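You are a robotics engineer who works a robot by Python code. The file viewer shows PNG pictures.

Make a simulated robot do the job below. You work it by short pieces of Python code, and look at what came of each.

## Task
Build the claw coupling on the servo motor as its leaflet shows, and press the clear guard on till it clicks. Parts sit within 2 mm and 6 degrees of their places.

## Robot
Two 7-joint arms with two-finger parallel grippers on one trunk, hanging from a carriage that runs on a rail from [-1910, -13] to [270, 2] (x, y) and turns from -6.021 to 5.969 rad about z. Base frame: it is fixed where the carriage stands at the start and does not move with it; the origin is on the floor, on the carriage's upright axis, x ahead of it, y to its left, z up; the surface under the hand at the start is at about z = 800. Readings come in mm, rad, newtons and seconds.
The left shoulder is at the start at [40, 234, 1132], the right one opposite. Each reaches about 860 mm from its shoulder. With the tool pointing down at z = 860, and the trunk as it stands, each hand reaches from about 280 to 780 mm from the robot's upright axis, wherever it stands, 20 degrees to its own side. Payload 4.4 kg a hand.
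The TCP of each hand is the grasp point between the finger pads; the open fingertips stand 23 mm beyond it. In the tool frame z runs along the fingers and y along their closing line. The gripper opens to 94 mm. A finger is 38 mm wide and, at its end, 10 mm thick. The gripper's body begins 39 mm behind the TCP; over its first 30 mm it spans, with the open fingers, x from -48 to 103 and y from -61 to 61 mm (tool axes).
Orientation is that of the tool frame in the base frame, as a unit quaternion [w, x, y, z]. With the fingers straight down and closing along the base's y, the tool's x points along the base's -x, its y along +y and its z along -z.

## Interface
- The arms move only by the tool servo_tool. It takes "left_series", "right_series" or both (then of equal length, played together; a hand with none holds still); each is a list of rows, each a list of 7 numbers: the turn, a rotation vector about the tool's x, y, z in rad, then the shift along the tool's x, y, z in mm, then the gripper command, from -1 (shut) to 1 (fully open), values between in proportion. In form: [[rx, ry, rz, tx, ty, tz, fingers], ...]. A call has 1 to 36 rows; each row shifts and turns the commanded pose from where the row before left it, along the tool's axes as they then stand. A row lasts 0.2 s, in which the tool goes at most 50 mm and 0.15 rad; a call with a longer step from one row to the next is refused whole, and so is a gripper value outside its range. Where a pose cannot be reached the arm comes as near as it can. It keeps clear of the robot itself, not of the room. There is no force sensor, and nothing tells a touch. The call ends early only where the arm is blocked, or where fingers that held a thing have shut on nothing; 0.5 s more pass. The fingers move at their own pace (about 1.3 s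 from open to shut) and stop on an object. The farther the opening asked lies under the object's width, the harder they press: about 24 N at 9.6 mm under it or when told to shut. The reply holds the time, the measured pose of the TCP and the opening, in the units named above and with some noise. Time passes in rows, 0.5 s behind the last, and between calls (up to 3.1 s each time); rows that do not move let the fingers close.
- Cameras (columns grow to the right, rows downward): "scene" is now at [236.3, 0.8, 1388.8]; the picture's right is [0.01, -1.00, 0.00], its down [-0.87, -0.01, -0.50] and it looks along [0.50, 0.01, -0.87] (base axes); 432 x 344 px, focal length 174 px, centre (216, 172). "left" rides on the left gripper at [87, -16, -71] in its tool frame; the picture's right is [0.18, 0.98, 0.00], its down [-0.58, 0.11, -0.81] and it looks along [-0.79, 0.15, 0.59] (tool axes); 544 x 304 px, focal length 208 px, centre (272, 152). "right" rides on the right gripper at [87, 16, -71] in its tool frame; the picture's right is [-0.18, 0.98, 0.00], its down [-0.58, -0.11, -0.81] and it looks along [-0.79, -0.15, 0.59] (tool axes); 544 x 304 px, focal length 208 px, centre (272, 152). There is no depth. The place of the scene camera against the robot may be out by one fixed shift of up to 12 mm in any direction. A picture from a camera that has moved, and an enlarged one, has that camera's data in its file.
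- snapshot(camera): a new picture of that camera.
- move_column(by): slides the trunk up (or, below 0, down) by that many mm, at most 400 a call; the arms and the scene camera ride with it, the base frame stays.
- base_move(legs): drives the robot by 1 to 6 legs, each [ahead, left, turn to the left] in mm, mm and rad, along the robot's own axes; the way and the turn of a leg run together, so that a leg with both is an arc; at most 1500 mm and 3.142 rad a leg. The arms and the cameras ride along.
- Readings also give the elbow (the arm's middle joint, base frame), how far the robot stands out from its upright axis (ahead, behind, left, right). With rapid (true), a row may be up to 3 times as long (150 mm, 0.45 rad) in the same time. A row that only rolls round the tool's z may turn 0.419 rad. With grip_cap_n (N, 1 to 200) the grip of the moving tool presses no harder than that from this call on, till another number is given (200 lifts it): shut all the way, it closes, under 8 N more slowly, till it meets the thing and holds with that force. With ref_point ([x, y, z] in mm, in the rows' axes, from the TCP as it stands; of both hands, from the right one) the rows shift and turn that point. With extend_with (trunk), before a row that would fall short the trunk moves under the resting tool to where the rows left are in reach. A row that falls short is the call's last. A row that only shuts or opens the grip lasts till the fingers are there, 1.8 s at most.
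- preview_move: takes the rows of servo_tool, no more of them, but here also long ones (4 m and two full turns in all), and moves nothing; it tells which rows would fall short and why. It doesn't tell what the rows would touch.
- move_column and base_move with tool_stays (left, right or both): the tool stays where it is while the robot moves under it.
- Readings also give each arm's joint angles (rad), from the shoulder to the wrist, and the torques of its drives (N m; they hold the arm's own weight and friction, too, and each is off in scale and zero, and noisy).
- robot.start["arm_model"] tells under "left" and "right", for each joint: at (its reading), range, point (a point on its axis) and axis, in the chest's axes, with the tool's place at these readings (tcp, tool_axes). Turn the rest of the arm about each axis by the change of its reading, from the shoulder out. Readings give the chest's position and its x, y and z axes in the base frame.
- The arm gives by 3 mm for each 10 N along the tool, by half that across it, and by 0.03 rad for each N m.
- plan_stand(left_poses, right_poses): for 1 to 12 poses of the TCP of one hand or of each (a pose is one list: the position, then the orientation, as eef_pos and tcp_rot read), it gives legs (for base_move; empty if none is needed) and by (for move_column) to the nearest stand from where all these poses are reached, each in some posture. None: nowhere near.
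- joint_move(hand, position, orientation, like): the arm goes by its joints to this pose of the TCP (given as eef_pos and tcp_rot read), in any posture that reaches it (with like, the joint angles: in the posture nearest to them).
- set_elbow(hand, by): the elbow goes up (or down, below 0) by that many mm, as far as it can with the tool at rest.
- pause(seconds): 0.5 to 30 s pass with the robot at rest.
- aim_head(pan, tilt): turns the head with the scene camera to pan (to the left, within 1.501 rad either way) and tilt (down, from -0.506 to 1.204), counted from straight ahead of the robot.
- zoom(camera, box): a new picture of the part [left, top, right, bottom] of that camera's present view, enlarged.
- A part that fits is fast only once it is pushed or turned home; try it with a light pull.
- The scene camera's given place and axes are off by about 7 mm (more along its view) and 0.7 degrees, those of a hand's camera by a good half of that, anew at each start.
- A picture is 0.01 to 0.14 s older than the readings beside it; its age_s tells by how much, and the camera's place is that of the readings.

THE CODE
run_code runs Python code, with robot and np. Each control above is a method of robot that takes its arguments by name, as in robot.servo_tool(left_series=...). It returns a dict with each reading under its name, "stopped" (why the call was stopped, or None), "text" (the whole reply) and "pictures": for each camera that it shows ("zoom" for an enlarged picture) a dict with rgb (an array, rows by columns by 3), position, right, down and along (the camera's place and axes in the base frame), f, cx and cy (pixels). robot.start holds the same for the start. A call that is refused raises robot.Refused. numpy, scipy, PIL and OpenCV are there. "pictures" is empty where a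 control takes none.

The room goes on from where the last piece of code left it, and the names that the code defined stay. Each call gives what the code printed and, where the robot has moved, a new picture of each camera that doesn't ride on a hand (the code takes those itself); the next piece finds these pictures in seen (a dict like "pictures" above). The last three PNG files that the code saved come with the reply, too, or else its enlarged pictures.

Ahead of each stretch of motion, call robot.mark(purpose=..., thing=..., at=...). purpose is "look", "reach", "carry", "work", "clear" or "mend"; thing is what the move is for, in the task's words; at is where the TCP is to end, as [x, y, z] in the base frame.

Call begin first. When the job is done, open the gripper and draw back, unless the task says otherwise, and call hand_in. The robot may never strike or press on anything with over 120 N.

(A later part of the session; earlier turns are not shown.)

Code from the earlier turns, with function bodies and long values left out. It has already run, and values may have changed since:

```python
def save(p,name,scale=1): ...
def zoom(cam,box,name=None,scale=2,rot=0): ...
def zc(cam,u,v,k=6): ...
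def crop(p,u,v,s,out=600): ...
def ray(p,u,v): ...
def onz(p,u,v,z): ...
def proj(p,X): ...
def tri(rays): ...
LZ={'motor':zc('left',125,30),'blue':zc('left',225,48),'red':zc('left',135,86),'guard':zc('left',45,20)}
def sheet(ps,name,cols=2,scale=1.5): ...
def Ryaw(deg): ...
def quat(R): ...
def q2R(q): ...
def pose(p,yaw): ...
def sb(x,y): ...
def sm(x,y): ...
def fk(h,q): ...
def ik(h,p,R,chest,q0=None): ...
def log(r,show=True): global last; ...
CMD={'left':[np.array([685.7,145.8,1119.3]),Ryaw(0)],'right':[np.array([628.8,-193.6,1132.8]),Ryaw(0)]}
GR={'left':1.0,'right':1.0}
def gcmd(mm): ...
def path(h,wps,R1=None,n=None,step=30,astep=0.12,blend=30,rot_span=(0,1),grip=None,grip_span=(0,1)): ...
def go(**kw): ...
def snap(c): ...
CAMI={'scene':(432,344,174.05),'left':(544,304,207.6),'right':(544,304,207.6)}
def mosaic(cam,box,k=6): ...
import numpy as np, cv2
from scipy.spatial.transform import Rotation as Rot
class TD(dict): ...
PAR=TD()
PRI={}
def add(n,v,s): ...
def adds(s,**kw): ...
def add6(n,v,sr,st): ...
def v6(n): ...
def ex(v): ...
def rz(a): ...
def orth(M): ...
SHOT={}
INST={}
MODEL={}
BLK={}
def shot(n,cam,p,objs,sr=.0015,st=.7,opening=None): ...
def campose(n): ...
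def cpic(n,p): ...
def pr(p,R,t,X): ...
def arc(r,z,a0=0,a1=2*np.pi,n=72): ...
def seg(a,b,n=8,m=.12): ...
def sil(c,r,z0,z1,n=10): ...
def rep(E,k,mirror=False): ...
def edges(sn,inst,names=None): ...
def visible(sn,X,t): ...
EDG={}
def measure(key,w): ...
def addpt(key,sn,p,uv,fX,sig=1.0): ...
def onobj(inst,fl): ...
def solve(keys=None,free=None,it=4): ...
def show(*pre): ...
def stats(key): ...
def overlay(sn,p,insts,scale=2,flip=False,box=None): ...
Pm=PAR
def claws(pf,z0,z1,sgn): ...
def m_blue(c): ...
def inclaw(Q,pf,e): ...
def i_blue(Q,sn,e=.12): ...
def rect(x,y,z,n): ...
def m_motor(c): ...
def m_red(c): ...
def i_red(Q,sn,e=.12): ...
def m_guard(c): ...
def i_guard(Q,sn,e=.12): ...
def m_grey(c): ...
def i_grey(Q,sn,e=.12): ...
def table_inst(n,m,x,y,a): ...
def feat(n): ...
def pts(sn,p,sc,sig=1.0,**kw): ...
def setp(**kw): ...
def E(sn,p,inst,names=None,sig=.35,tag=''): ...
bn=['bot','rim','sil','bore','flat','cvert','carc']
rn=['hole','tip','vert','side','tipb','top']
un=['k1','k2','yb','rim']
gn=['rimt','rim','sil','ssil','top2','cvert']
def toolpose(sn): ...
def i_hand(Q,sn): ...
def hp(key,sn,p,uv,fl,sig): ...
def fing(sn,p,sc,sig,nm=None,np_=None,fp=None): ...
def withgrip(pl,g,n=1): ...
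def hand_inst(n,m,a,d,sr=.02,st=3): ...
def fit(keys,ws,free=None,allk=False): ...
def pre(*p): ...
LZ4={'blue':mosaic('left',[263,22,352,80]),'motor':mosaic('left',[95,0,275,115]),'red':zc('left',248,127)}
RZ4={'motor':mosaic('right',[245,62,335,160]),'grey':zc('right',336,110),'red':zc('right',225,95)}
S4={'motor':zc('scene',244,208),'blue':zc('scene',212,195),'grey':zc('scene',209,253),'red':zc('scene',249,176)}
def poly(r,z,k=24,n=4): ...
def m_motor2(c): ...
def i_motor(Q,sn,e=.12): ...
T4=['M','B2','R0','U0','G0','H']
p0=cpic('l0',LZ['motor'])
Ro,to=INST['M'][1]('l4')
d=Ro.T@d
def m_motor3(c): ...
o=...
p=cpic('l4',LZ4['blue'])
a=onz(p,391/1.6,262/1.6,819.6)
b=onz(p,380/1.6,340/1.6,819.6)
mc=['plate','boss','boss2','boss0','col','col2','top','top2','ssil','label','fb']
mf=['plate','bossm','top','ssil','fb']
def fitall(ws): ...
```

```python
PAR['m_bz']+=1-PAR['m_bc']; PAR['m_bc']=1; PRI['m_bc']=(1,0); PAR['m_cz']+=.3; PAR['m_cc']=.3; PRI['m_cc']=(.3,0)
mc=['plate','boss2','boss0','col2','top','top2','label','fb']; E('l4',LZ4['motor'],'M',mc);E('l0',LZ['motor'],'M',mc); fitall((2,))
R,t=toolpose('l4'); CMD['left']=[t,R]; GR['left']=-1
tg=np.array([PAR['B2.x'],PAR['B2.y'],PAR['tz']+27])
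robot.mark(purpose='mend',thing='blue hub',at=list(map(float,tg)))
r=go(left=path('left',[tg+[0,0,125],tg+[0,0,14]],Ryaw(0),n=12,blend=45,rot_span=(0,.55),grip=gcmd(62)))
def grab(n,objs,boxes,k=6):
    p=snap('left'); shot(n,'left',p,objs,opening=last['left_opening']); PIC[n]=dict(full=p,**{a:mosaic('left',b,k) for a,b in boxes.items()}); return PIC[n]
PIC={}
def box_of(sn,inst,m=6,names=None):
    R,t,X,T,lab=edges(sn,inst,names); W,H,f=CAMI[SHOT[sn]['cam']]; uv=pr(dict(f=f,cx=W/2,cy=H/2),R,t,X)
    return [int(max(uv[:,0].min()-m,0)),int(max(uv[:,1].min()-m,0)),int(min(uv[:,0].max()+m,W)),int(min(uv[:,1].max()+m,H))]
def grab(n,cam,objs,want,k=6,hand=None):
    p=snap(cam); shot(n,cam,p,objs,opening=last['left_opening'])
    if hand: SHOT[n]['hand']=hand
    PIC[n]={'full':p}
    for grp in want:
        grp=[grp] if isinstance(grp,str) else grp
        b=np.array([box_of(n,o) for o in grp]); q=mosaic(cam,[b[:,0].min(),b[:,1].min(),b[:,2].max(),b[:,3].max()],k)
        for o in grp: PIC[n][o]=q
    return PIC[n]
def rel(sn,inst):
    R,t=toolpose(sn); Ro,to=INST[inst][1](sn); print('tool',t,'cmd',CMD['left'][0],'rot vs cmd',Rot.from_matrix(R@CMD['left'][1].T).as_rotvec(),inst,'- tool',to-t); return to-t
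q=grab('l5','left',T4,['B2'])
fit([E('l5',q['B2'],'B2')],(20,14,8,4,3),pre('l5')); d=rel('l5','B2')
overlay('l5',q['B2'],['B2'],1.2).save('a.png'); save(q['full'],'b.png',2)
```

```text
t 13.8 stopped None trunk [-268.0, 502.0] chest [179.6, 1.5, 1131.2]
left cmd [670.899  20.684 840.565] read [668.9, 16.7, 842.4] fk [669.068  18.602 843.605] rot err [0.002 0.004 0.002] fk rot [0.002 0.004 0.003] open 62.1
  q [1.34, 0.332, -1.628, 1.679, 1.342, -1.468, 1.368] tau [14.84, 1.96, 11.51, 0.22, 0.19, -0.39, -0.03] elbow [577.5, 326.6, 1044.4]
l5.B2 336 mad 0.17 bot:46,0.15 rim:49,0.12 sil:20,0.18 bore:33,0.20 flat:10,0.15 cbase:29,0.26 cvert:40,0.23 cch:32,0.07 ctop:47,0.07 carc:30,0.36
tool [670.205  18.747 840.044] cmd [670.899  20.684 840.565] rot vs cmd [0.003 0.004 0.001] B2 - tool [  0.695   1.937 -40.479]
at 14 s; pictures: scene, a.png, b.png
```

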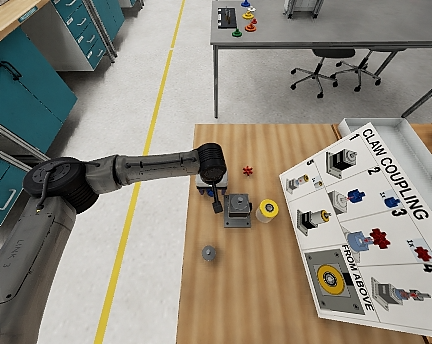

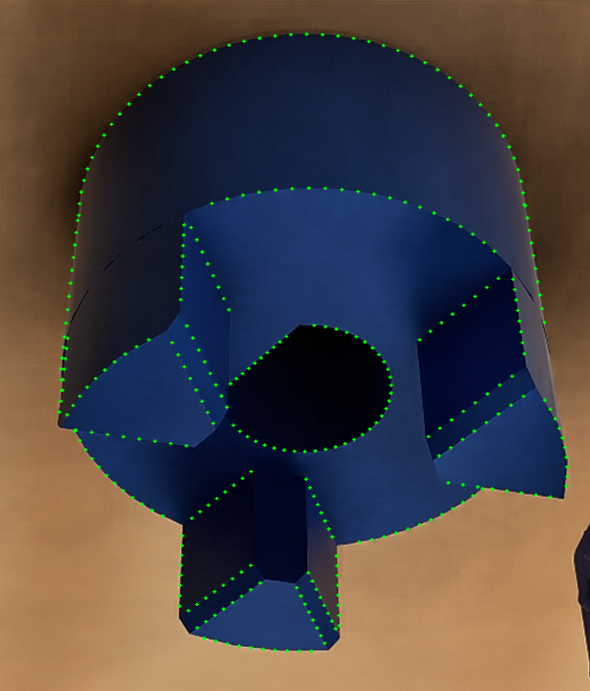

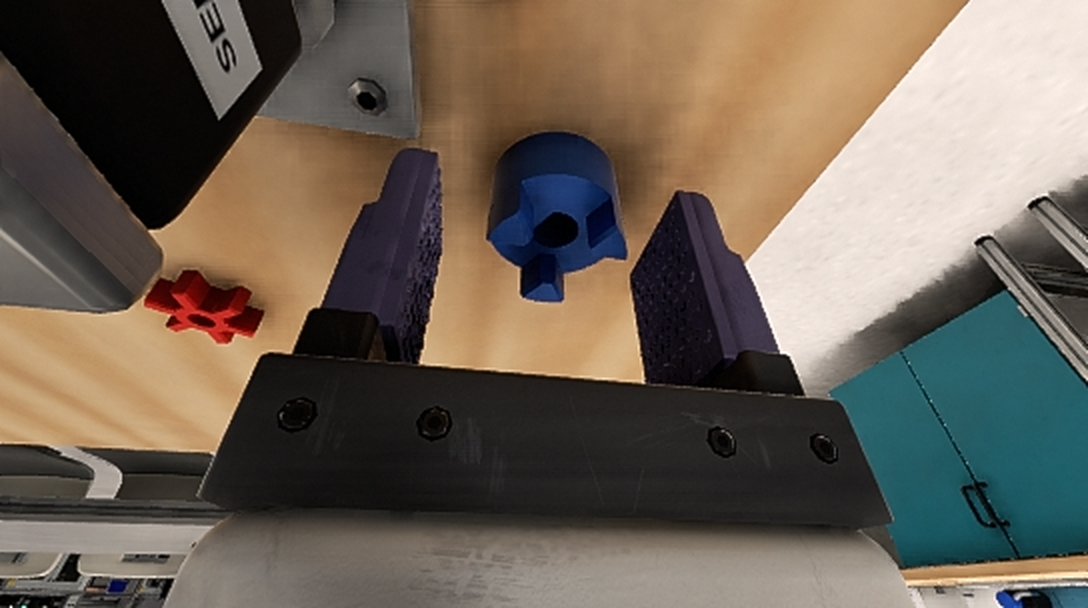

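```python
q=grab('l5b','left',T4,['B2']); print(q['full']['position'],PIC['l5']['full']['position'],q['full']['age_s'],PIC['l5']['full']['age_s'])
fit([E('l5b',q['B2'],'B2')],(20,14,8,4,3),pre('l5b')); d=rel('l5b','B2')
```

```text
[581.8   2.8 912.3] [581.8   2.8 912.3] 0.041 0.041
l5b.B2 331 mad 0.17 bot:46,0.16 rim:49,0.12 sil:20,0.19 bore:33,0.21 flat:10,0.15 cbase:26,0.26 cvert:40,0.23 cch:31,0.09 ctop:46,0.07 carc:30,0.36
tool [670.206  18.748 840.042] cmd [670.899  20.684 840.565] rot vs cmd [0.003 0.004 0.001] B2 - tool [  0.693   1.936 -40.477]
at 14 s; pictures: 102_zoom.png, 103_zoom.png
```

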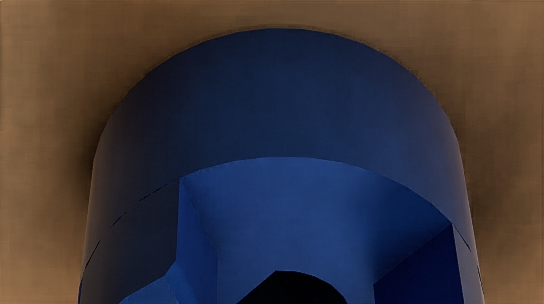

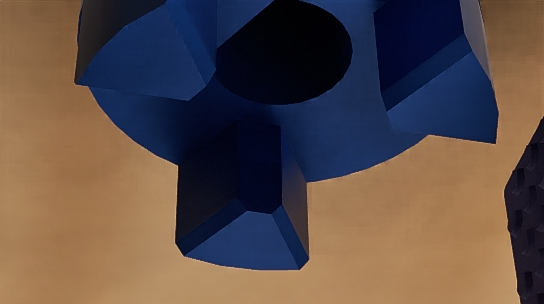

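```python
del EDG['l5b.B2'],BLK['l5b.B2']
tg=CMD['left'][0]+[0.4,1.9,-13.2]
r=go(left=withgrip(path('left',[tg],n=4,grip=gcmd(50)),-1,2))
hand_inst('B3','blue',-121,[0,0,-27.3])
T6=['M','B3','R0','U0','G0','H']
q=grab('l6','left',T6,['B3'])
def coarse(key,pn,rng=(-2,0,2),w=10):
    v0=[PAR[n] for n in pn]; best=None
    import itertools
    for d in itertools.product(rng,repeat=len(pn)):
        for n,a,b in zip(pn,v0,d): PAR[n]=a+b
        for ww in (w,w/2):
            measure(key,ww); solve([key],lambda x:x in pn,it=1)
        measure(key,2); rr=BLK[key]['f'](); s=(np.exp(-rr**2/2)*BLK[key]['wt']).sum()
        if best is None or s>best[0]: best=(s,[PAR[n] for n in pn])
    for n,a in zip(pn,best[1]): PAR[n]=a
k=E('l6',q['B3'],'B3'); coarse(k,['B3.3','B3.4','B3.5']); fit([k],(6,4,3),pre('B3')); show('B3')
overlay('l6',q['B3'],['B3'],1.2).save('a.png')
```

```text
t 15.9 stopped None trunk [-268.0, 502.0] chest [179.6, 1.6, 1131.2]
left cmd [671.299  22.584 827.365] read [669.4, 20.5, 826.6] fk [669.811  21.475 828.328] rot err [ 0.004 -0.004  0.002] fk rot [ 0.003 -0.004  0.002] open 39.2
  q [1.318, 0.335, -1.641, 1.669, 1.312, -1.447, 1.361] tau [14.7, 1.82, 10.96, 0.09, 0.06, -0.33, -0.06] elbow [574.5, 328.0, 1040.0]
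l6.B3 274 mad 0.17 bot:39,0.18 rim:36,0.19 sil:10,0.10 bore:28,0.23 flat:10,0.27 cbase:20,0.33 cvert:32,0.11 cch:26,0.15 ctop:46,0.09 carc:27,0.31
B3.0=-0.0024(0.0012) B3.1=0.0048(0.0012) B3.2=-0.0040(0.0011) B3.3=-0.37(0.06) B3.4=-0.13(0.03) B3.5=-26.22(0.05)
at 16 s; pictures: scene, a.png
```

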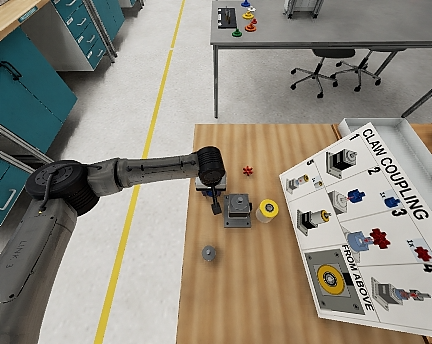

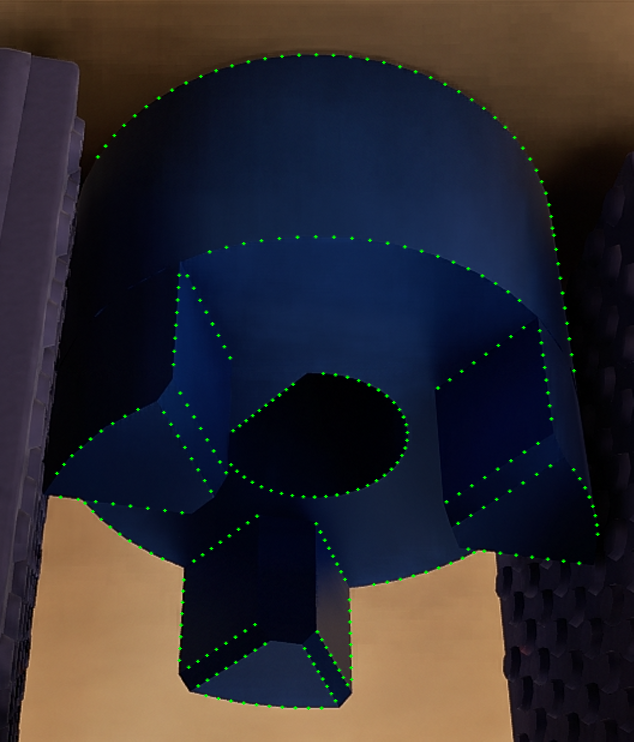

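```python
v=v6('B3'); psi=np.degrees(PAR['M.a']-v[2])-180+121; print(psi)
off=np.array([0.5,1.5,0.8])
tg=np.array([PAR['M.x'],PAR['M.y'],PAR['tz']+PAR['m_z']+16])-rz(np.radians(psi))@v[3:]+off
robot.mark(purpose='carry',thing='blue hub',at=[float(tg[0]),float(tg[1]),921.])
c=CMD['left'][0]
r=go(left=path('left',[[c[0],c[1],972],[tg[0],tg[1],972],tg],Ryaw(psi),n=20,blend=50,rot_span=(.12,.93)))
if r['stopped'] is None:
    q=grab('l7','left',T6,[['B3','M']]); qr=grab('r7','right',T6,[['B3','M']],hand='l7')
    k=E('l7',q['B3'],'B3'); measure(k,3); stats(k)
    k=E('l7',q['M'],'M',mc); coarse(k,['l7.3','l7.4','l7.5'],(-1.2,0,1.2),8); fit([k],(5,3,3),pre('l7')); rel('l7','M')
    overlay('l7',q['M'],['M','B3'],1.2,True).save('a.png'); overlay('r7',qr['M'],['M','B3'],3,True).save('b.png')
```

```text
-58.330614306335036
t 20.2 stopped None trunk [-268.0, 502.0] chest [179.4, 1.5, 1131.2]
left cmd [601.73  -63.599 955.269] read [600.5, -64.8, 956.2] fk [600.938 -64.231 956.91 ] rot err [ 0.003 -0.004  0.   ] fk rot [ 0.003 -0.003  0.004] open 39.2
  q [1.518, 0.154, -1.552, 1.803, 1.52, -1.597, 0.634] tau [14.24, 1.66, 11.87, -0.93, 0.04, -0.25, -0.02] elbow [595.1, 262.6, 1110.6]
l7.B3 286 mad 0.20 bot:39,0.20 rim:38,0.19 sil:10,0.24 bore:30,0.29 flat:10,0.27 cbase:22,0.22 cvert:32,0.17 cch:32,0.22 ctop:46,0.09 carc:27,0.28
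l7.M 207 mad 0.11 plate:17,0.41 boss2:62,0.08 boss0:30,0.12 label:33,0.15 fb:32,0.39 col2:33,0.08
tool [601.808 -64.667 954.968] cmd [601.73  -63.599 955.269] rot vs cmd [ 0.001 -0.003  0.001] M - tool [  -0.878   -0.186 -155.403]
at 20 s; pictures: scene, a.png, b.png
```

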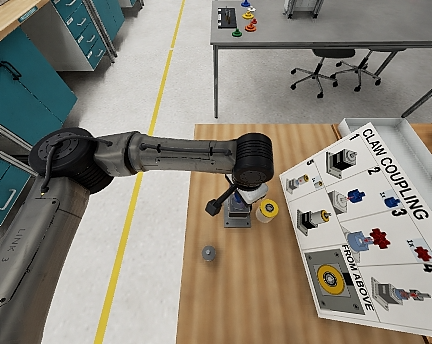

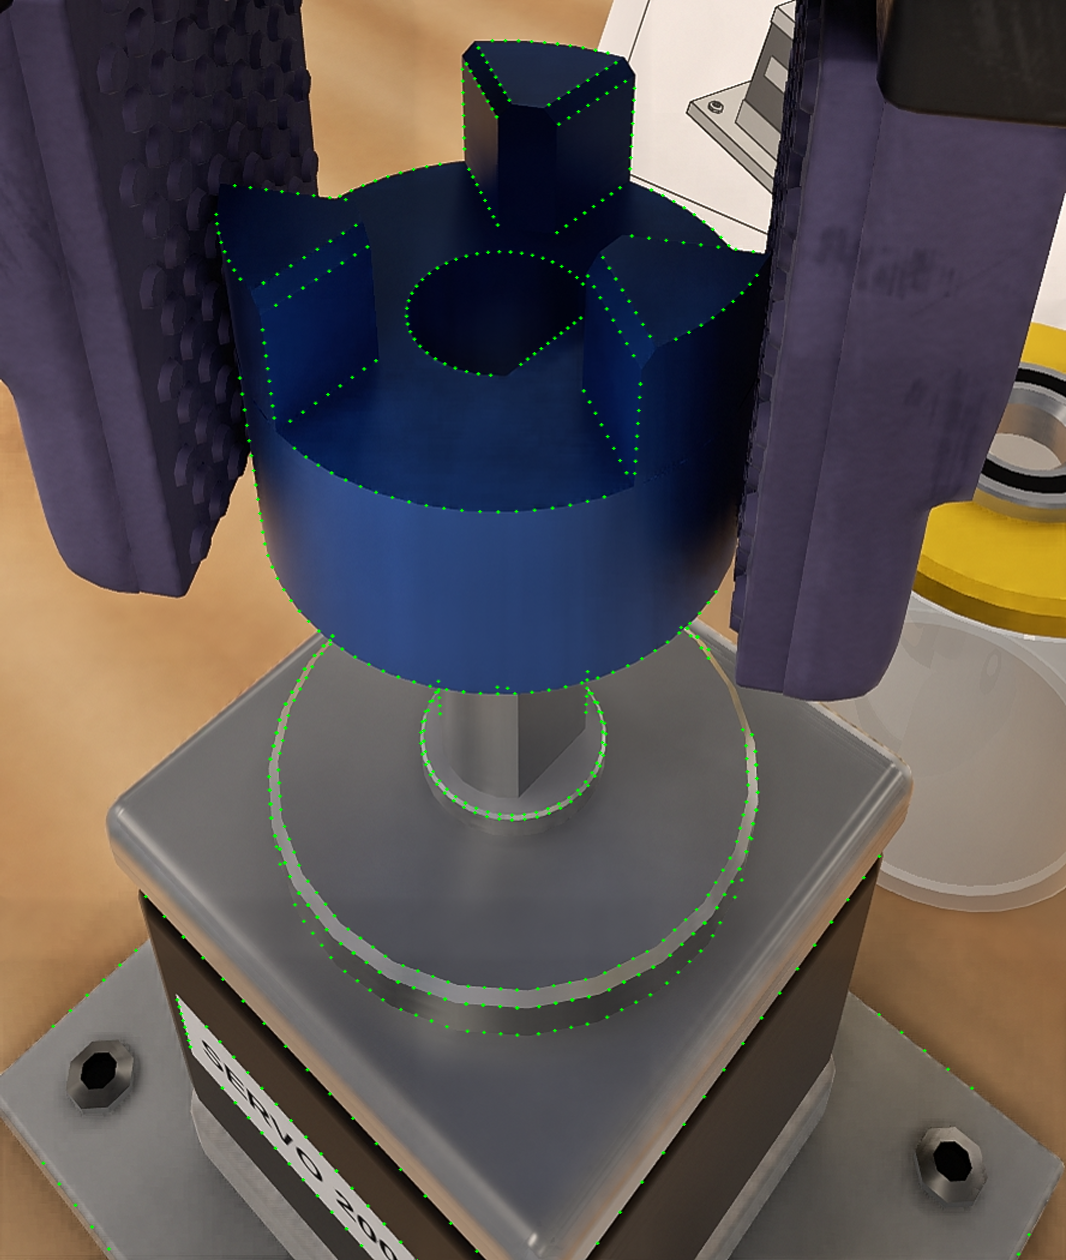

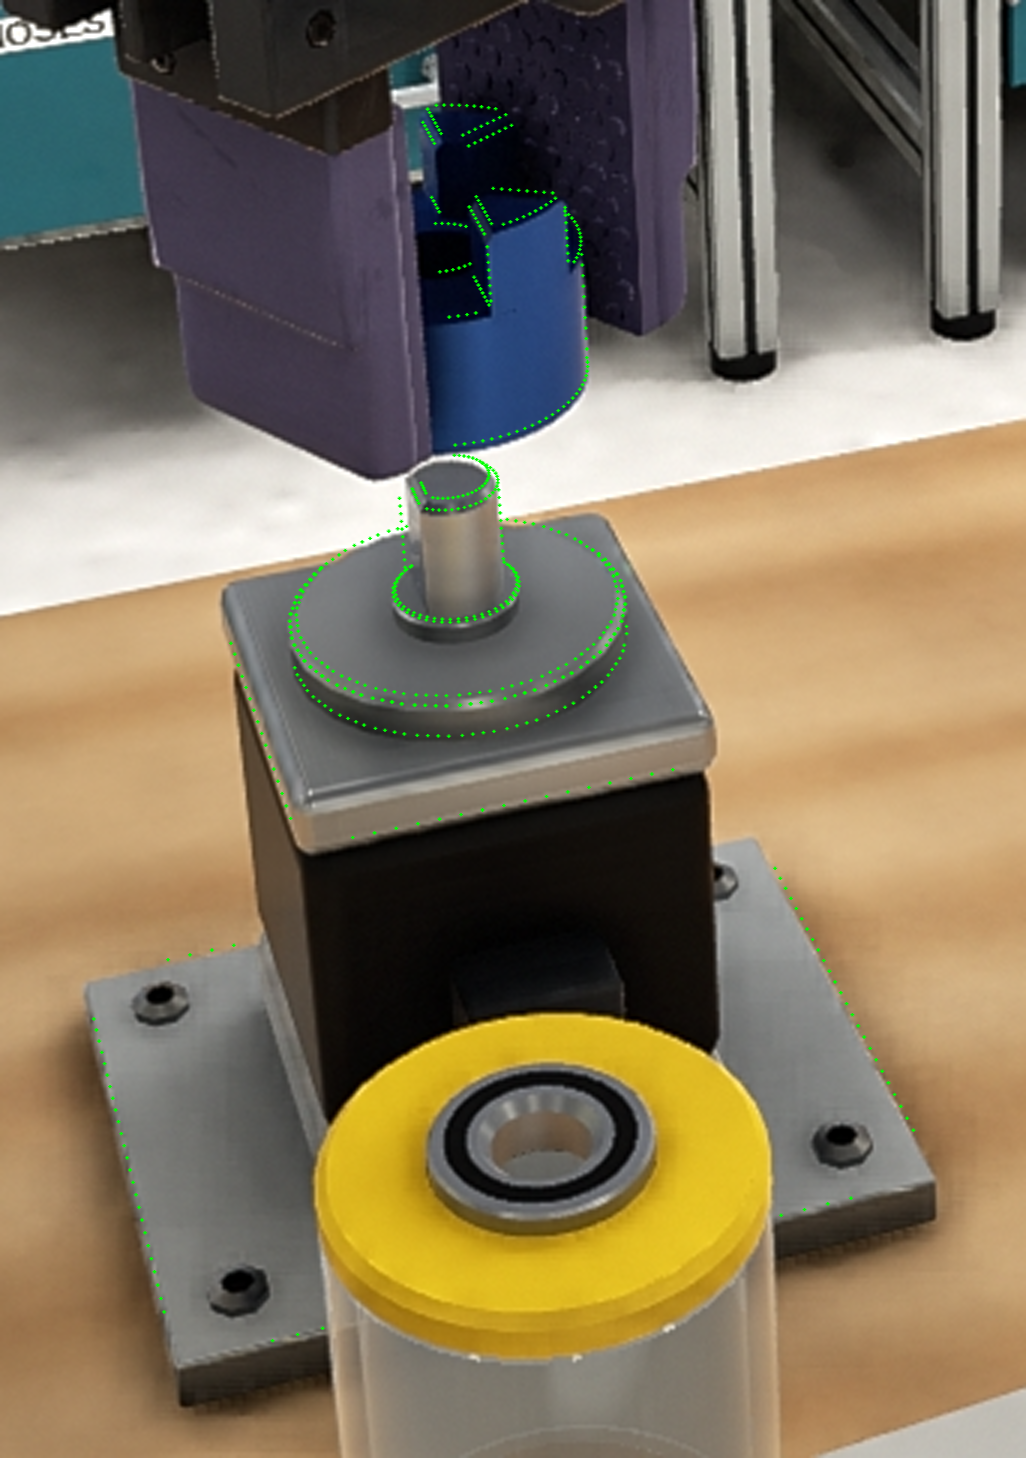

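```python
fit([E('r7',qr['M'],'M',mf),E('r7',qr['M'],'U0',un),E('r7',qr['M'],'B3',bn)],(10,6,4),pre('r7'))
pts('l7',q['M'],1.2,1.2,s_fl=(q['M']['rgb'].shape[1]*1.2-98,q['M']['rgb'].shape[0]*1.2-1071),s_nl=(q['M']['rgb'].shape[1]*1.2-952,q['M']['rgb'].shape[0]*1.2-1161)); print(BLK['pt.l7.s_fl']['f'](),BLK['pt.l7.s_nl']['f']()); del BLK['pt.l7.s_nl'],BLK['pt.l7.s_fl']
fitall((2,2))
def gap(sn,inst,z0,a0,ref='M'):
    Ro,to=INST[inst][1](sn); Rm,tm=INST[ref][1](sn); d=to-(tm+Rm@[0,0,z0]); rv=Rot.from_matrix(Ro@(Rm@rz(np.radians(a0))).T).as_rotvec()
    print(inst,'offset',d,'rot',rv,'| tool-cmd',toolpose(sn)[1]-CMD['left'][0]); return d,rv
d,rv=gap('l7','B3',PAR['m_z'],180); show('m_','b_','left','B3','M.','tz')
for k in EDG:
    if k[1]=='7': stats(k)
```

```text
r7.M 202 mad 0.22 plate:61,0.36 top:31,0.17 ssil:13,0.42 fb:32,0.18 bossm:65,0.15
r7.U0 278 mad 0.20 k1:72,0.17 k2:72,0.20 rim:86,0.26 yb:48,0.13
r7.B3 100 mad 0.29 bot:26,0.44 rim:17,0.19 sil:10,0.69 bore:12,0.33 cvert:16,0.23 carc:19,0.12
[-0.224 -1.189] [ 224.439 -384.262]
B3 offset [ 0.746  0.368 16.297] rot [0.004 0.001 0.001] | tool-cmd [-0.298 -0.903 -0.288]
m_px=56.03(0.08) m_py=44.00(0.07) m_pz=6.92(0.07) m_sx=45.11(0.11) m_sy=33.16(0.11) m_sz=9.48(0.18) m_fw=30.00(0.00) m_fz=85.60(0.15) m_bR=24.07(0.04) m_bz=91.60(0.15) m_cR=9.00(0.02) m_cz=94.61(0.16) m_r=6.99(0.02) m_z=112.67(0.18) m_d=5.09(0.03) m_c=1.19(0.02) m_bc=1.00(0.02) m_a=-0.00(0.01) m_lx=22.13(0.05) m_ly=29.89(0.05) m_l0=44.36(0.14) m_l1=58.66(0.15) m_fb=77.35(0.15) m_fy=29.86(0.05) m_cc=0.30(0.02) m_bm=24.09(0.04) m_bmz=90.61(0.15)
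b_R=19.99(0.03) b_h=19.58(0.04) b_H=31.58(0.06) b_r=7.15(0.02) b_d=5.16(0.02) b_xi=9.21(2.60) b_yi=1.83(1.49) b_c=1.05(0.02) b_cz=1.32(0.04) b_a=0.3707(0.0005)
left.0=-0.0081(0.0007) left.1=-0.0020(0.0013) left.2=-0.0006(0.0009) left.3=-1.21(0.19) left.4=-0.49(0.53) left.5=3.32(0.70)
B3.0=-0.0026(0.0011) B3.1=0.0040(0.0011) B3.2=-0.0040(0.0016) B3.3=-0.06(0.45) B3.4=-0.07(0.15) B3.5=-26.64(0.74)
M.x=600.68(0.39) M.y=-64.80(0.29) M.a=0.0080(0.0015)
tz=799.37(0.81)
l7.B3 286 mad 0.18 bot:39,0.21 rim:38,0.17 sil:10,0.16 bore:30,0.22 flat:10,0.22 cbase:22,0.16 cvert:32,0.22 cch:32,0.19 ctop:46,0.10 carc:27,0.27
l7.M 207 mad 0.08 plate:17,0.35 boss2:62,0.05 boss0:30,0.07 label:33,0.06 fb:32,0.24 col2:33,0.11
r7.M 202 mad 0.17 plate:61,0.28 top:32,0.22 ssil:13,0.33 fb:32,0.12 bossm:64,0.08
r7.U0 278 mad 0.18 k1:72,0.19 k2:72,0.16 rim:86,0.19 yb:48,0.14
r7.B3 104 mad 0.21 bot:26,0.16 rim:19,0.19 sil:10,0.58 bore:13,0.14 cvert:17,0.23 carc:19,0.21
at 20 s; pictures: none, as the robot has not moved
```

```python
def corr(sn,inst,d,rv,dz,n=3,**kw):
    Ro,to=INST[inst][1](sn); R,t=toolpose(sn); dR=ex(-np.asarray(rv))
    newt=to+np.array([-d[0],-d[1],dz])+dR@(t-to)
    return path('left',[CMD['left'][0]+newt-t],dR@CMD['left'][1],n=n,**kw)
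def look(i,objs,held,refs,right=True,hn=None,refit=False):
    ln,rn_='l%d'%i,'r%d'%i; grp=[o for o,_ in refs]+([held] if held else [])
    q=grab(ln,'left',objs,[grp]); p=q[grp[0]]
    ks=[E(ln,p,o,n) for o,n in refs]; coarse(ks[0],[ln+'.3',ln+'.4',ln+'.5'],(-1.3,0,1.3),8); fit(ks,(5,3,3),pre(ln))
    if held:
        k=E(ln,p,held,hn)
        if refit: fit([k],(8,5,3,3),pre(held)); show(held)
        else: measure(k,3); stats(k)
    overlay(ln,p,grp,1.2,True).save('a.png')
    if right:
        qr=grab(rn_,'right',objs,[grp+['M']],hand=ln); k=E(rn_,qr['M'],'M',mf); fit([k],(12,8,4),pre(rn_)); overlay(rn_,qr['M'],grp,2.5,True).save('b.png')
r=go(left=corr('l7','B3',d,rv,-14.3,4))
look(8,T6,'B3',[('M',mc)]); d,rv=gap('l8','B3',PAR['m_z'],180)
```

```text
t 21.4 stopped None trunk [-268.0, 502.0] chest [179.5, 1.7, 1131.2]
left cmd [600.958 -63.852 940.969] read [598.9, -64.0, 941.7] fk [599.531 -64.247 944.355] rot err [-0.001 -0.001  0.002] fk rot [-0.004 -0.002  0.004] open 39.2
  q [1.496, 0.159, -1.564, 1.81, 1.494, -1.576, 0.635] tau [14.03, 1.94, 12.34, -0.75, 0.06, -0.23, -0.09] elbow [594.9, 261.2, 1101.9]
l8.M 188 mad 0.14 plate:22,0.30 boss2:49,0.14 boss0:32,0.19 label:39,0.10 fb:32,0.49 col2:14,0.06
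l8.B3 275 mad 0.18 bot:39,0.17 rim:38,0.14 sil:10,0.20 bore:29,0.21 flat:10,0.22 cbase:17,0.13 cvert:32,0.23 cch:27,0.19 ctop:46,0.13 carc:27,0.30
r8.M 162 mad 0.12 plate:61,0.23 ssil:6,0.57 fb:32,0.11 bossm:63,0.08
B3 offset [-0.677  1.201  2.433] rot [-0.004  0.002  0.001] | tool-cmd [-0.927  0.415  0.147]
at 21 s; pictures: scene, a.png, b.png
```

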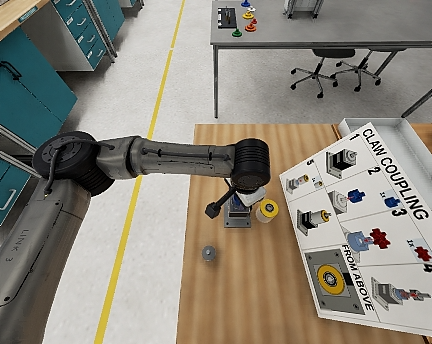

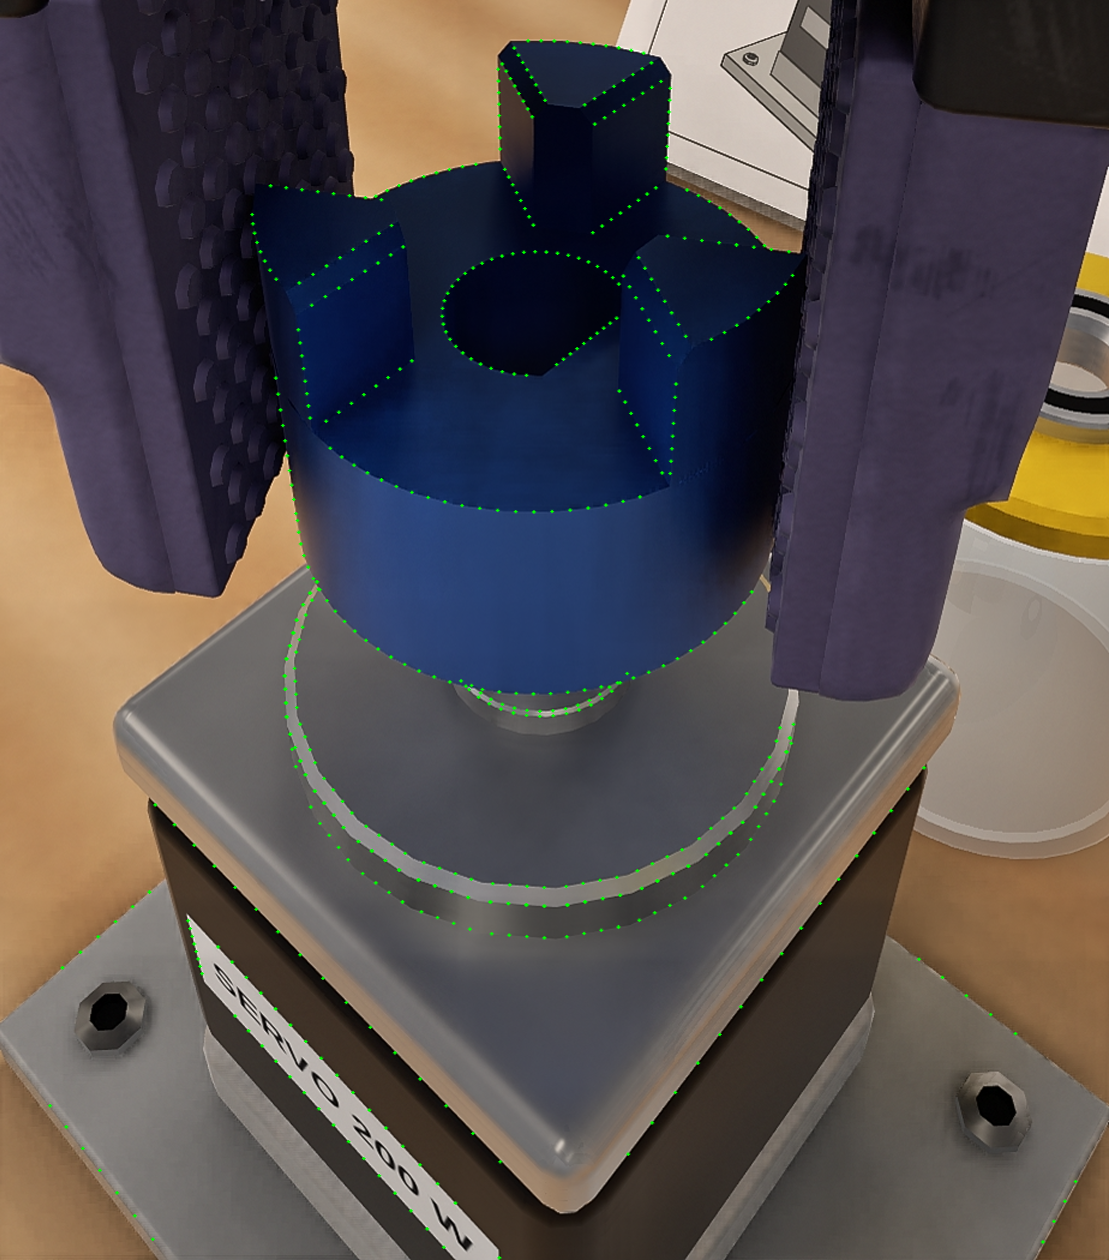

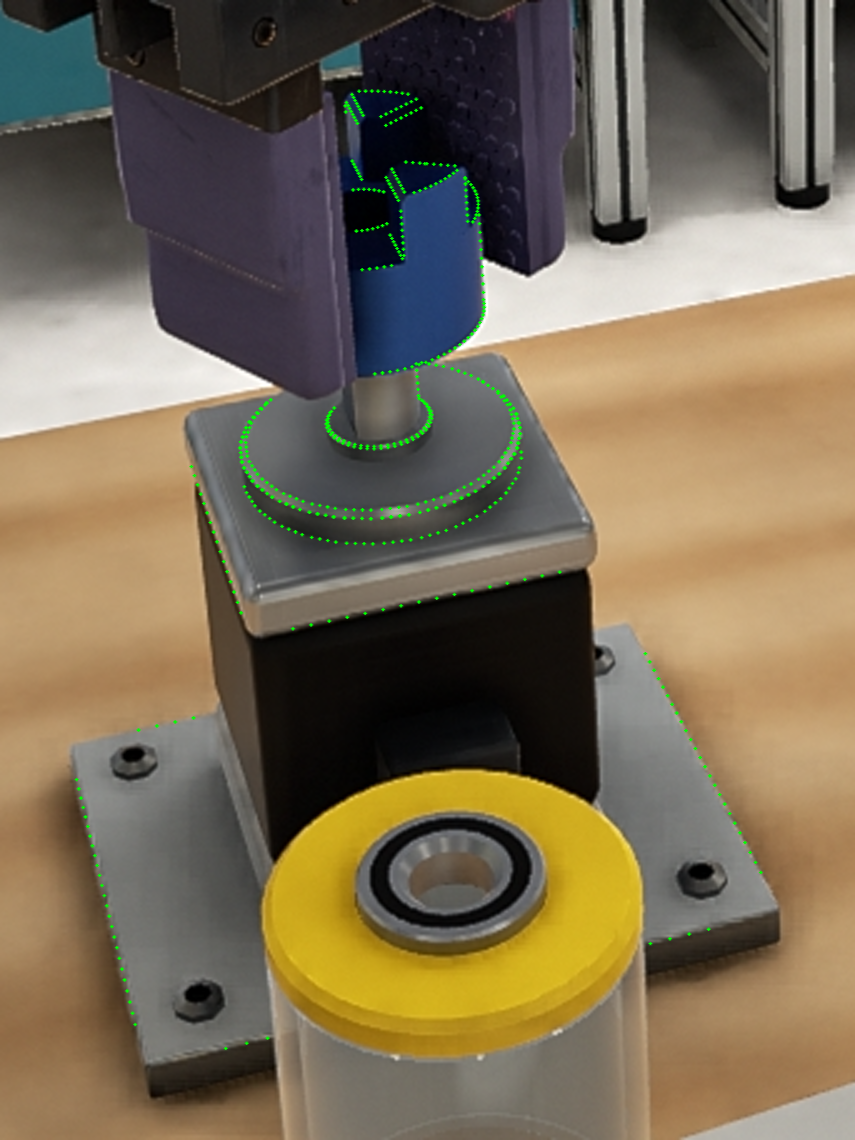

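```python
c=CMD['left'][0]
r=go(left=path('left',[c+[.5,-.9,-1.5],c+[.5,-.9,-7]],n=4,blend=1))
look(9,T6,'B3',[('M',mc)],right=False); d,rv=gap('l9','B3',PAR['m_z'],180)
```

```text
t 22.4 stopped None trunk [-268.0, 502.0] chest [179.3, 1.6, 1131.2]
left cmd [601.458 -64.752 933.969] read [600.1, -65.0, 935.3] fk [599.877 -65.544 936.91 ] rot err [-0.001 -0.001  0.001] fk rot [-0.002 -0.001  0.003] open 39.2
  q [1.485, 0.155, -1.573, 1.803, 1.482, -1.569, 0.632] tau [13.99, 1.96, 11.75, -0.78, -0.03, -0.23, -0.01] elbow [594.2, 264.0, 1098.7]
l9.M 173 mad 0.16 plate:22,0.30 boss2:48,0.10 boss0:31,0.18 label:40,0.10 fb:32,0.54
l9.B3 280 mad 0.18 bot:39,0.19 rim:38,0.14 sil:10,0.18 bore:29,0.21 flat:10,0.19 cbase:22,0.14 cvert:31,0.30 cch:28,0.14 ctop:46,0.12 carc:27,0.34
B3 offset [ 0.042 -0.108 -3.914] rot [-0.005  0.001  0.002] | tool-cmd [-0.724  0.012  0.8  ]
at 22 s; pictures: scene, a.png
```

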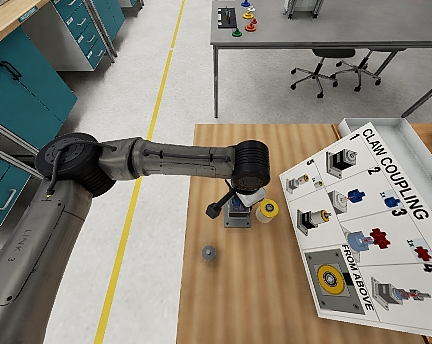

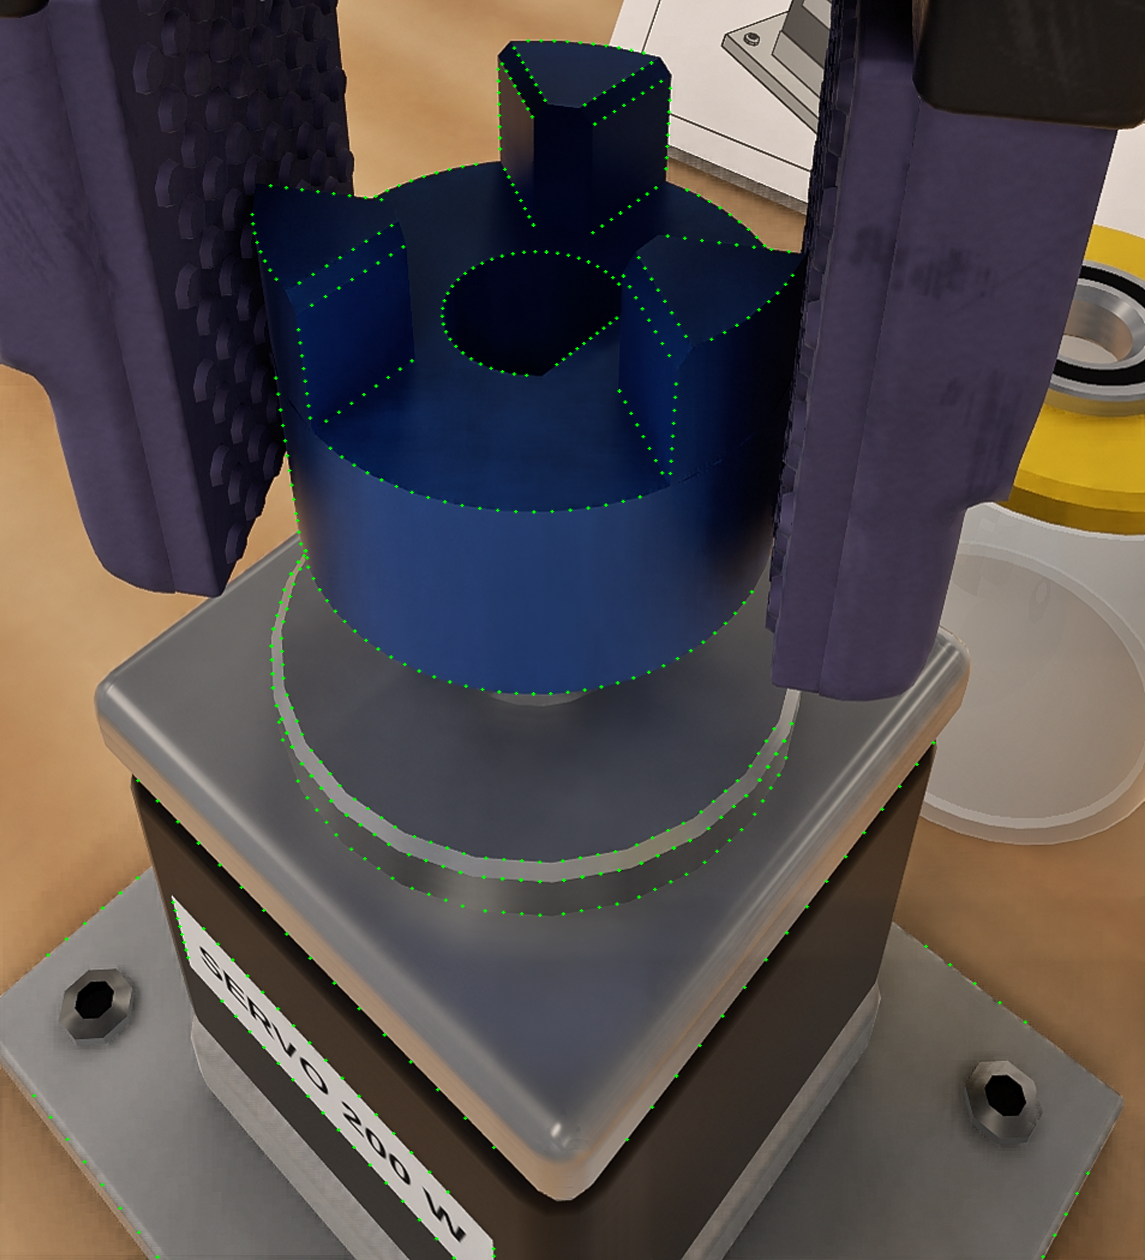

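```python
c=CMD['left'][0]
robot.mark(purpose='work',thing='blue hub',at=[601,-65,920.5])
r=go(left=path('left',[c+[0,0,-17.5]],ex([.003,0,0])@CMD['left'][1],n=6))
look(10,T6,'B3',[('M',mc)]); d,rv=gap('l10','B3',PAR['m_cz'],180)
```

```text
t 23.7 stopped None trunk [-268.0, 502.0] chest [179.7, 1.7, 1131.5]
left cmd [601.458 -64.752 916.469] read [599.9, -66.1, 922.6] fk [600.284 -64.978 923.558] rot err [-0.002 -0.002  0.001] fk rot [-0.    -0.004  0.003] open 39.2
  q [1.466, 0.154, -1.59, 1.798, 1.457, -1.559, 0.63] tau [10.98, 1.67, 5.88, -2.05, -0.23, -0.05, -0.06] elbow [594.7, 260.6, 1090.9]
l10.M 219 mad 0.25 plate:26,0.34 boss2:31,0.14 boss0:28,0.22 top:41,0.21 top2:16,0.35 label:48,0.18 fb:29,0.69
l10.B3 282 mad 0.25 bot:39,0.31 rim:38,0.23 sil:10,0.52 bore:28,0.20 flat:10,0.48 cbase:25,0.19 cvert:32,0.35 cch:27,0.16 ctop:46,0.20 carc:27,0.37
r10.M 138 mad 0.15 plate:61,0.19 top:9,0.17 fb:32,0.09 bossm:36,0.06
B3 offset [ 0.018 -0.014  0.557] rot [-0.001  0.001  0.002] | tool-cmd [-0.761  0.006  4.713]
at 24 s; pictures: scene, a.png, b.png
```

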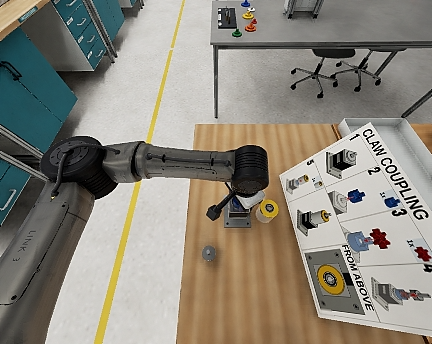

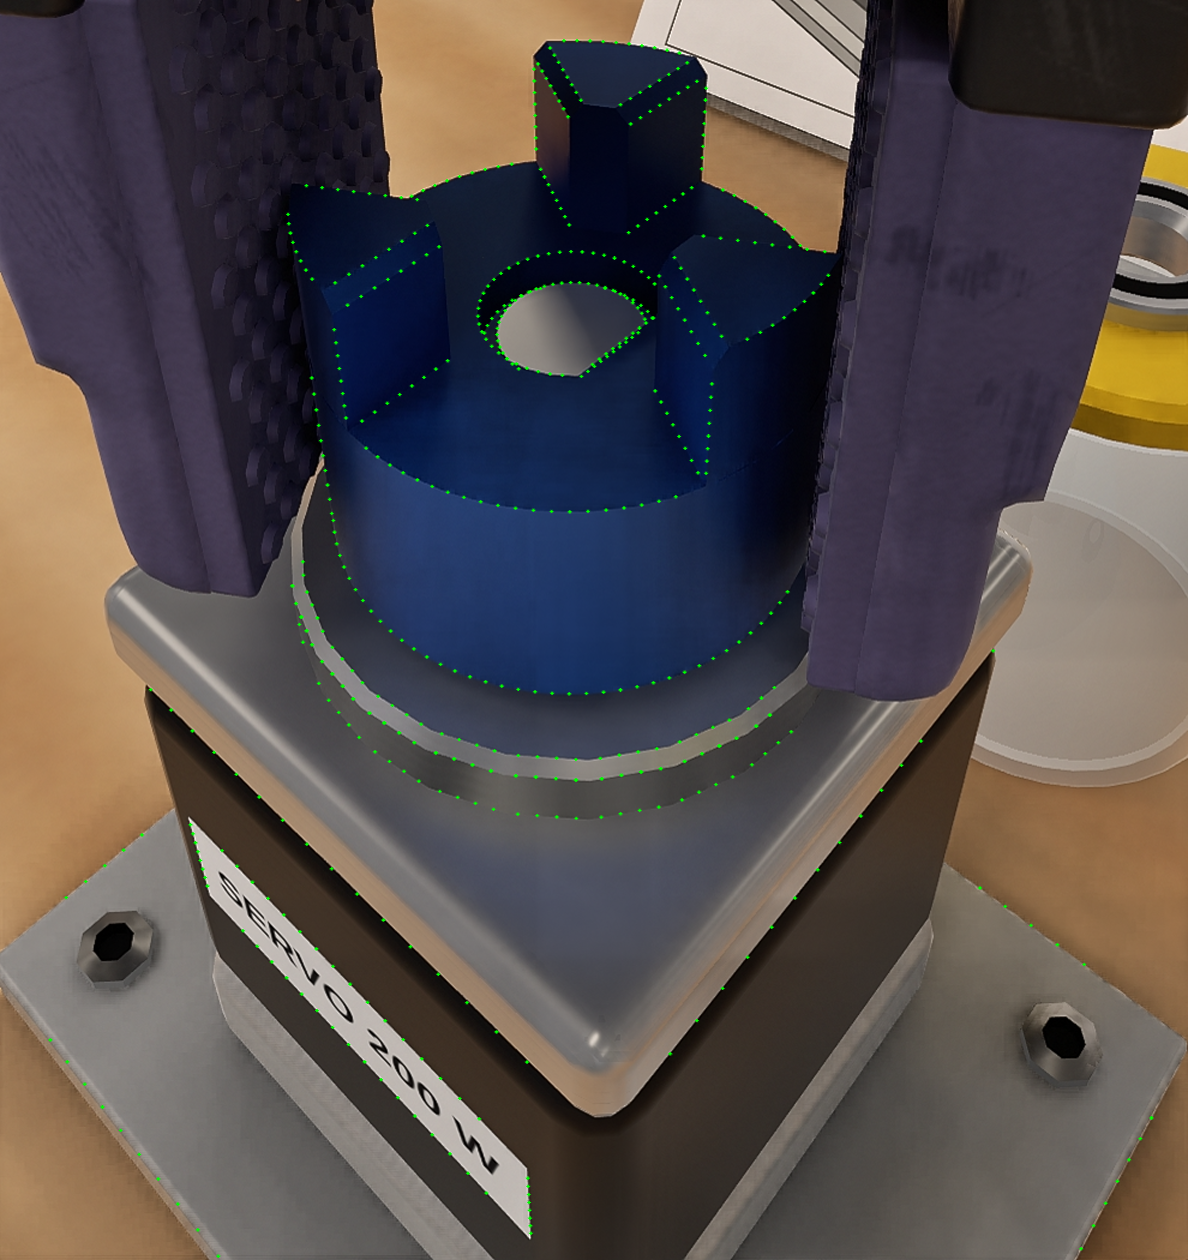

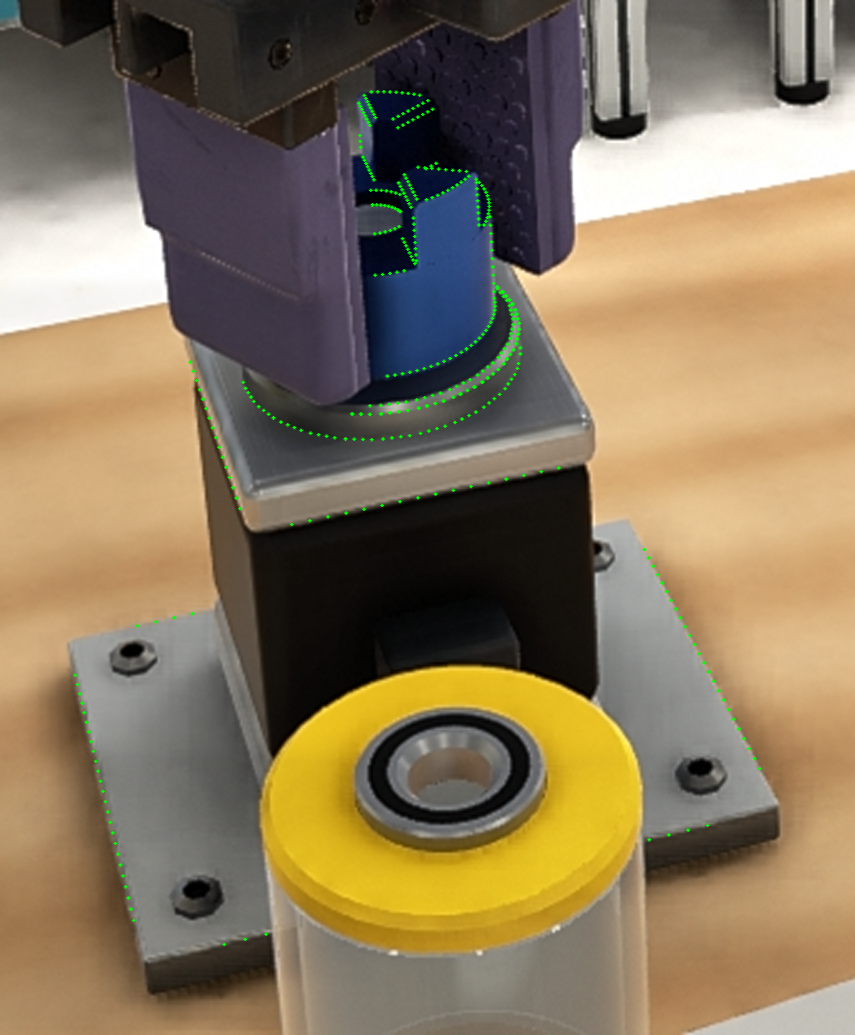

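```python
def motor_inst(n,m,a,z,sr=.004,st=(.15,.15,1)):
    add6(n,[0,0,0,0,0,z],(sr,sr,.03),st)
    def f(sn):
        R,t=INST['M'][1](sn); v=v6(n); return R@ex(v[:3])@rz(np.radians(a)),t+R@v[3:]
    INST[n]=(m,f)
motor_inst('B4','blue',180,PAR['m_cz']+.55)
def chain(*fs):
    sv=[CMD['left'],GR['left']]; rows=[]
    for f in fs:
        pl=f(); rows+=pl[0]; CMD['left']=pl[1]; GR['left']=pl[0][-1][6]
    out=(rows,CMD['left']); CMD['left'],GR['left']=sv; return out
def grow(g,n=1): return [[0,0,0,0,0,0,g]]*n,CMD['left']
c=CMD['left'][0]
robot.mark(purpose='clear',thing='blue hub',at=[601,-65,921])
r=go(left=chain(lambda:path('left',[c+[0,0,3.5]],n=1),lambda:grow(gcmd(58))))
tg=np.array([PAR['R0.x'],PAR['R0.y'],PAR['tz']+42])+[.7,.5,0]; psi=np.degrees(PAR['R0.a'])-60; print(tg,psi)
robot.mark(purpose='reach',thing='red spider',at=[float(tg[0]),float(tg[1]),828.])
c=CMD['left'][0]
pl=path('left',[[c[0],c[1],975],[tg[0]-15,tg[1]+5,965],tg+[0,0,35],tg],Ryaw(psi),n=16,blend=25)
print(robot.preview_move(left_series=pl[0])['text'])
r=go(left=pl)
T11=['M','B4','R0','U0','G0','H']
look(11,T11,None,[('R0',rn)],right=False); d=rel('l11','R0')
qr=grab('r11','right',T11,[['B4','M']],hand='l11'); fit([E('r11',qr['M'],'M',mf)],(12,8,4),pre('r11')); fit([E('r11',qr['M'],'B4',bn)],(6,4),pre('B4')); show('B4'); overlay('r11',qr['M'],['B4'],2.5,True).save('b.png')
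```

```text
t 24.6 stopped None trunk [-268.0, 502.0] chest [179.2, 1.4, 1129.9]
left cmd [601.458 -64.752 919.969] read [600.0, -64.9, 920.5] fk [600.322 -64.928 921.639] rot err [-0.002 -0.002  0.001] fk rot [ 0.    -0.001  0.003] open 58.3
  q [1.463, 0.154, -1.592, 1.796, 1.456, -1.557, 0.628] tau [13.89, 1.36, 11.52, -0.89, 0.12, -0.36, -0.04] elbow [594.4, 259.3, 1090.3]
[ 757.374 -114.108  841.366] -58.45270899968679
every row is in reach
t 28.3 stopped None trunk [-268.0, 502.0] chest [180.7, 0.7, 1129.8]
left cmd [ 757.374 -114.108  841.366] read [754.7, -117.1, 843.2] fk [ 754.907 -115.857  844.499] rot err [ 0.002 -0.001  0.001] fk rot [-0.    -0.001  0.005] open 58.3
  q [1.365, -0.131, -1.621, 0.946, 1.417, -1.433, 0.077] tau [15.9, 0.17, 8.5, -0.51, -0.02, -0.28, 0.0] elbow [578.4, 154.5, 1055.5]
l11.R0 258 mad 0.47 hole:36,0.65 tip:12,1.42 tipb:12,0.37 vert:63,0.30 side:72,0.19 top:63,0.87
tool [ 755.854 -115.888  840.754] cmd [ 757.374 -114.108  841.366] rot vs cmd [-0.    -0.001  0.002] R0 - tool [  0.82    1.28  -41.388]
r11.M 181 mad 0.13 plate:61,0.22 top:24,0.15 fb:32,0.11 bossm:64,0.09
r11.B4 217 mad 0.18 bot:52,0.32 rim:44,0.14 sil:20,0.46 bore:24,0.13 flat:10,0.74 cvert:38,0.13 carc:29,0.23
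B4.0=-0.0000(0.0024) B4.1=0.0006(0.0024) B4.2=0.0013(0.0035) B4.3=0.14(0.07) B4.4=-0.04(0.14) B4.5=94.94(0.10)
at 28 s; pictures: scene, a.png, b.png
```

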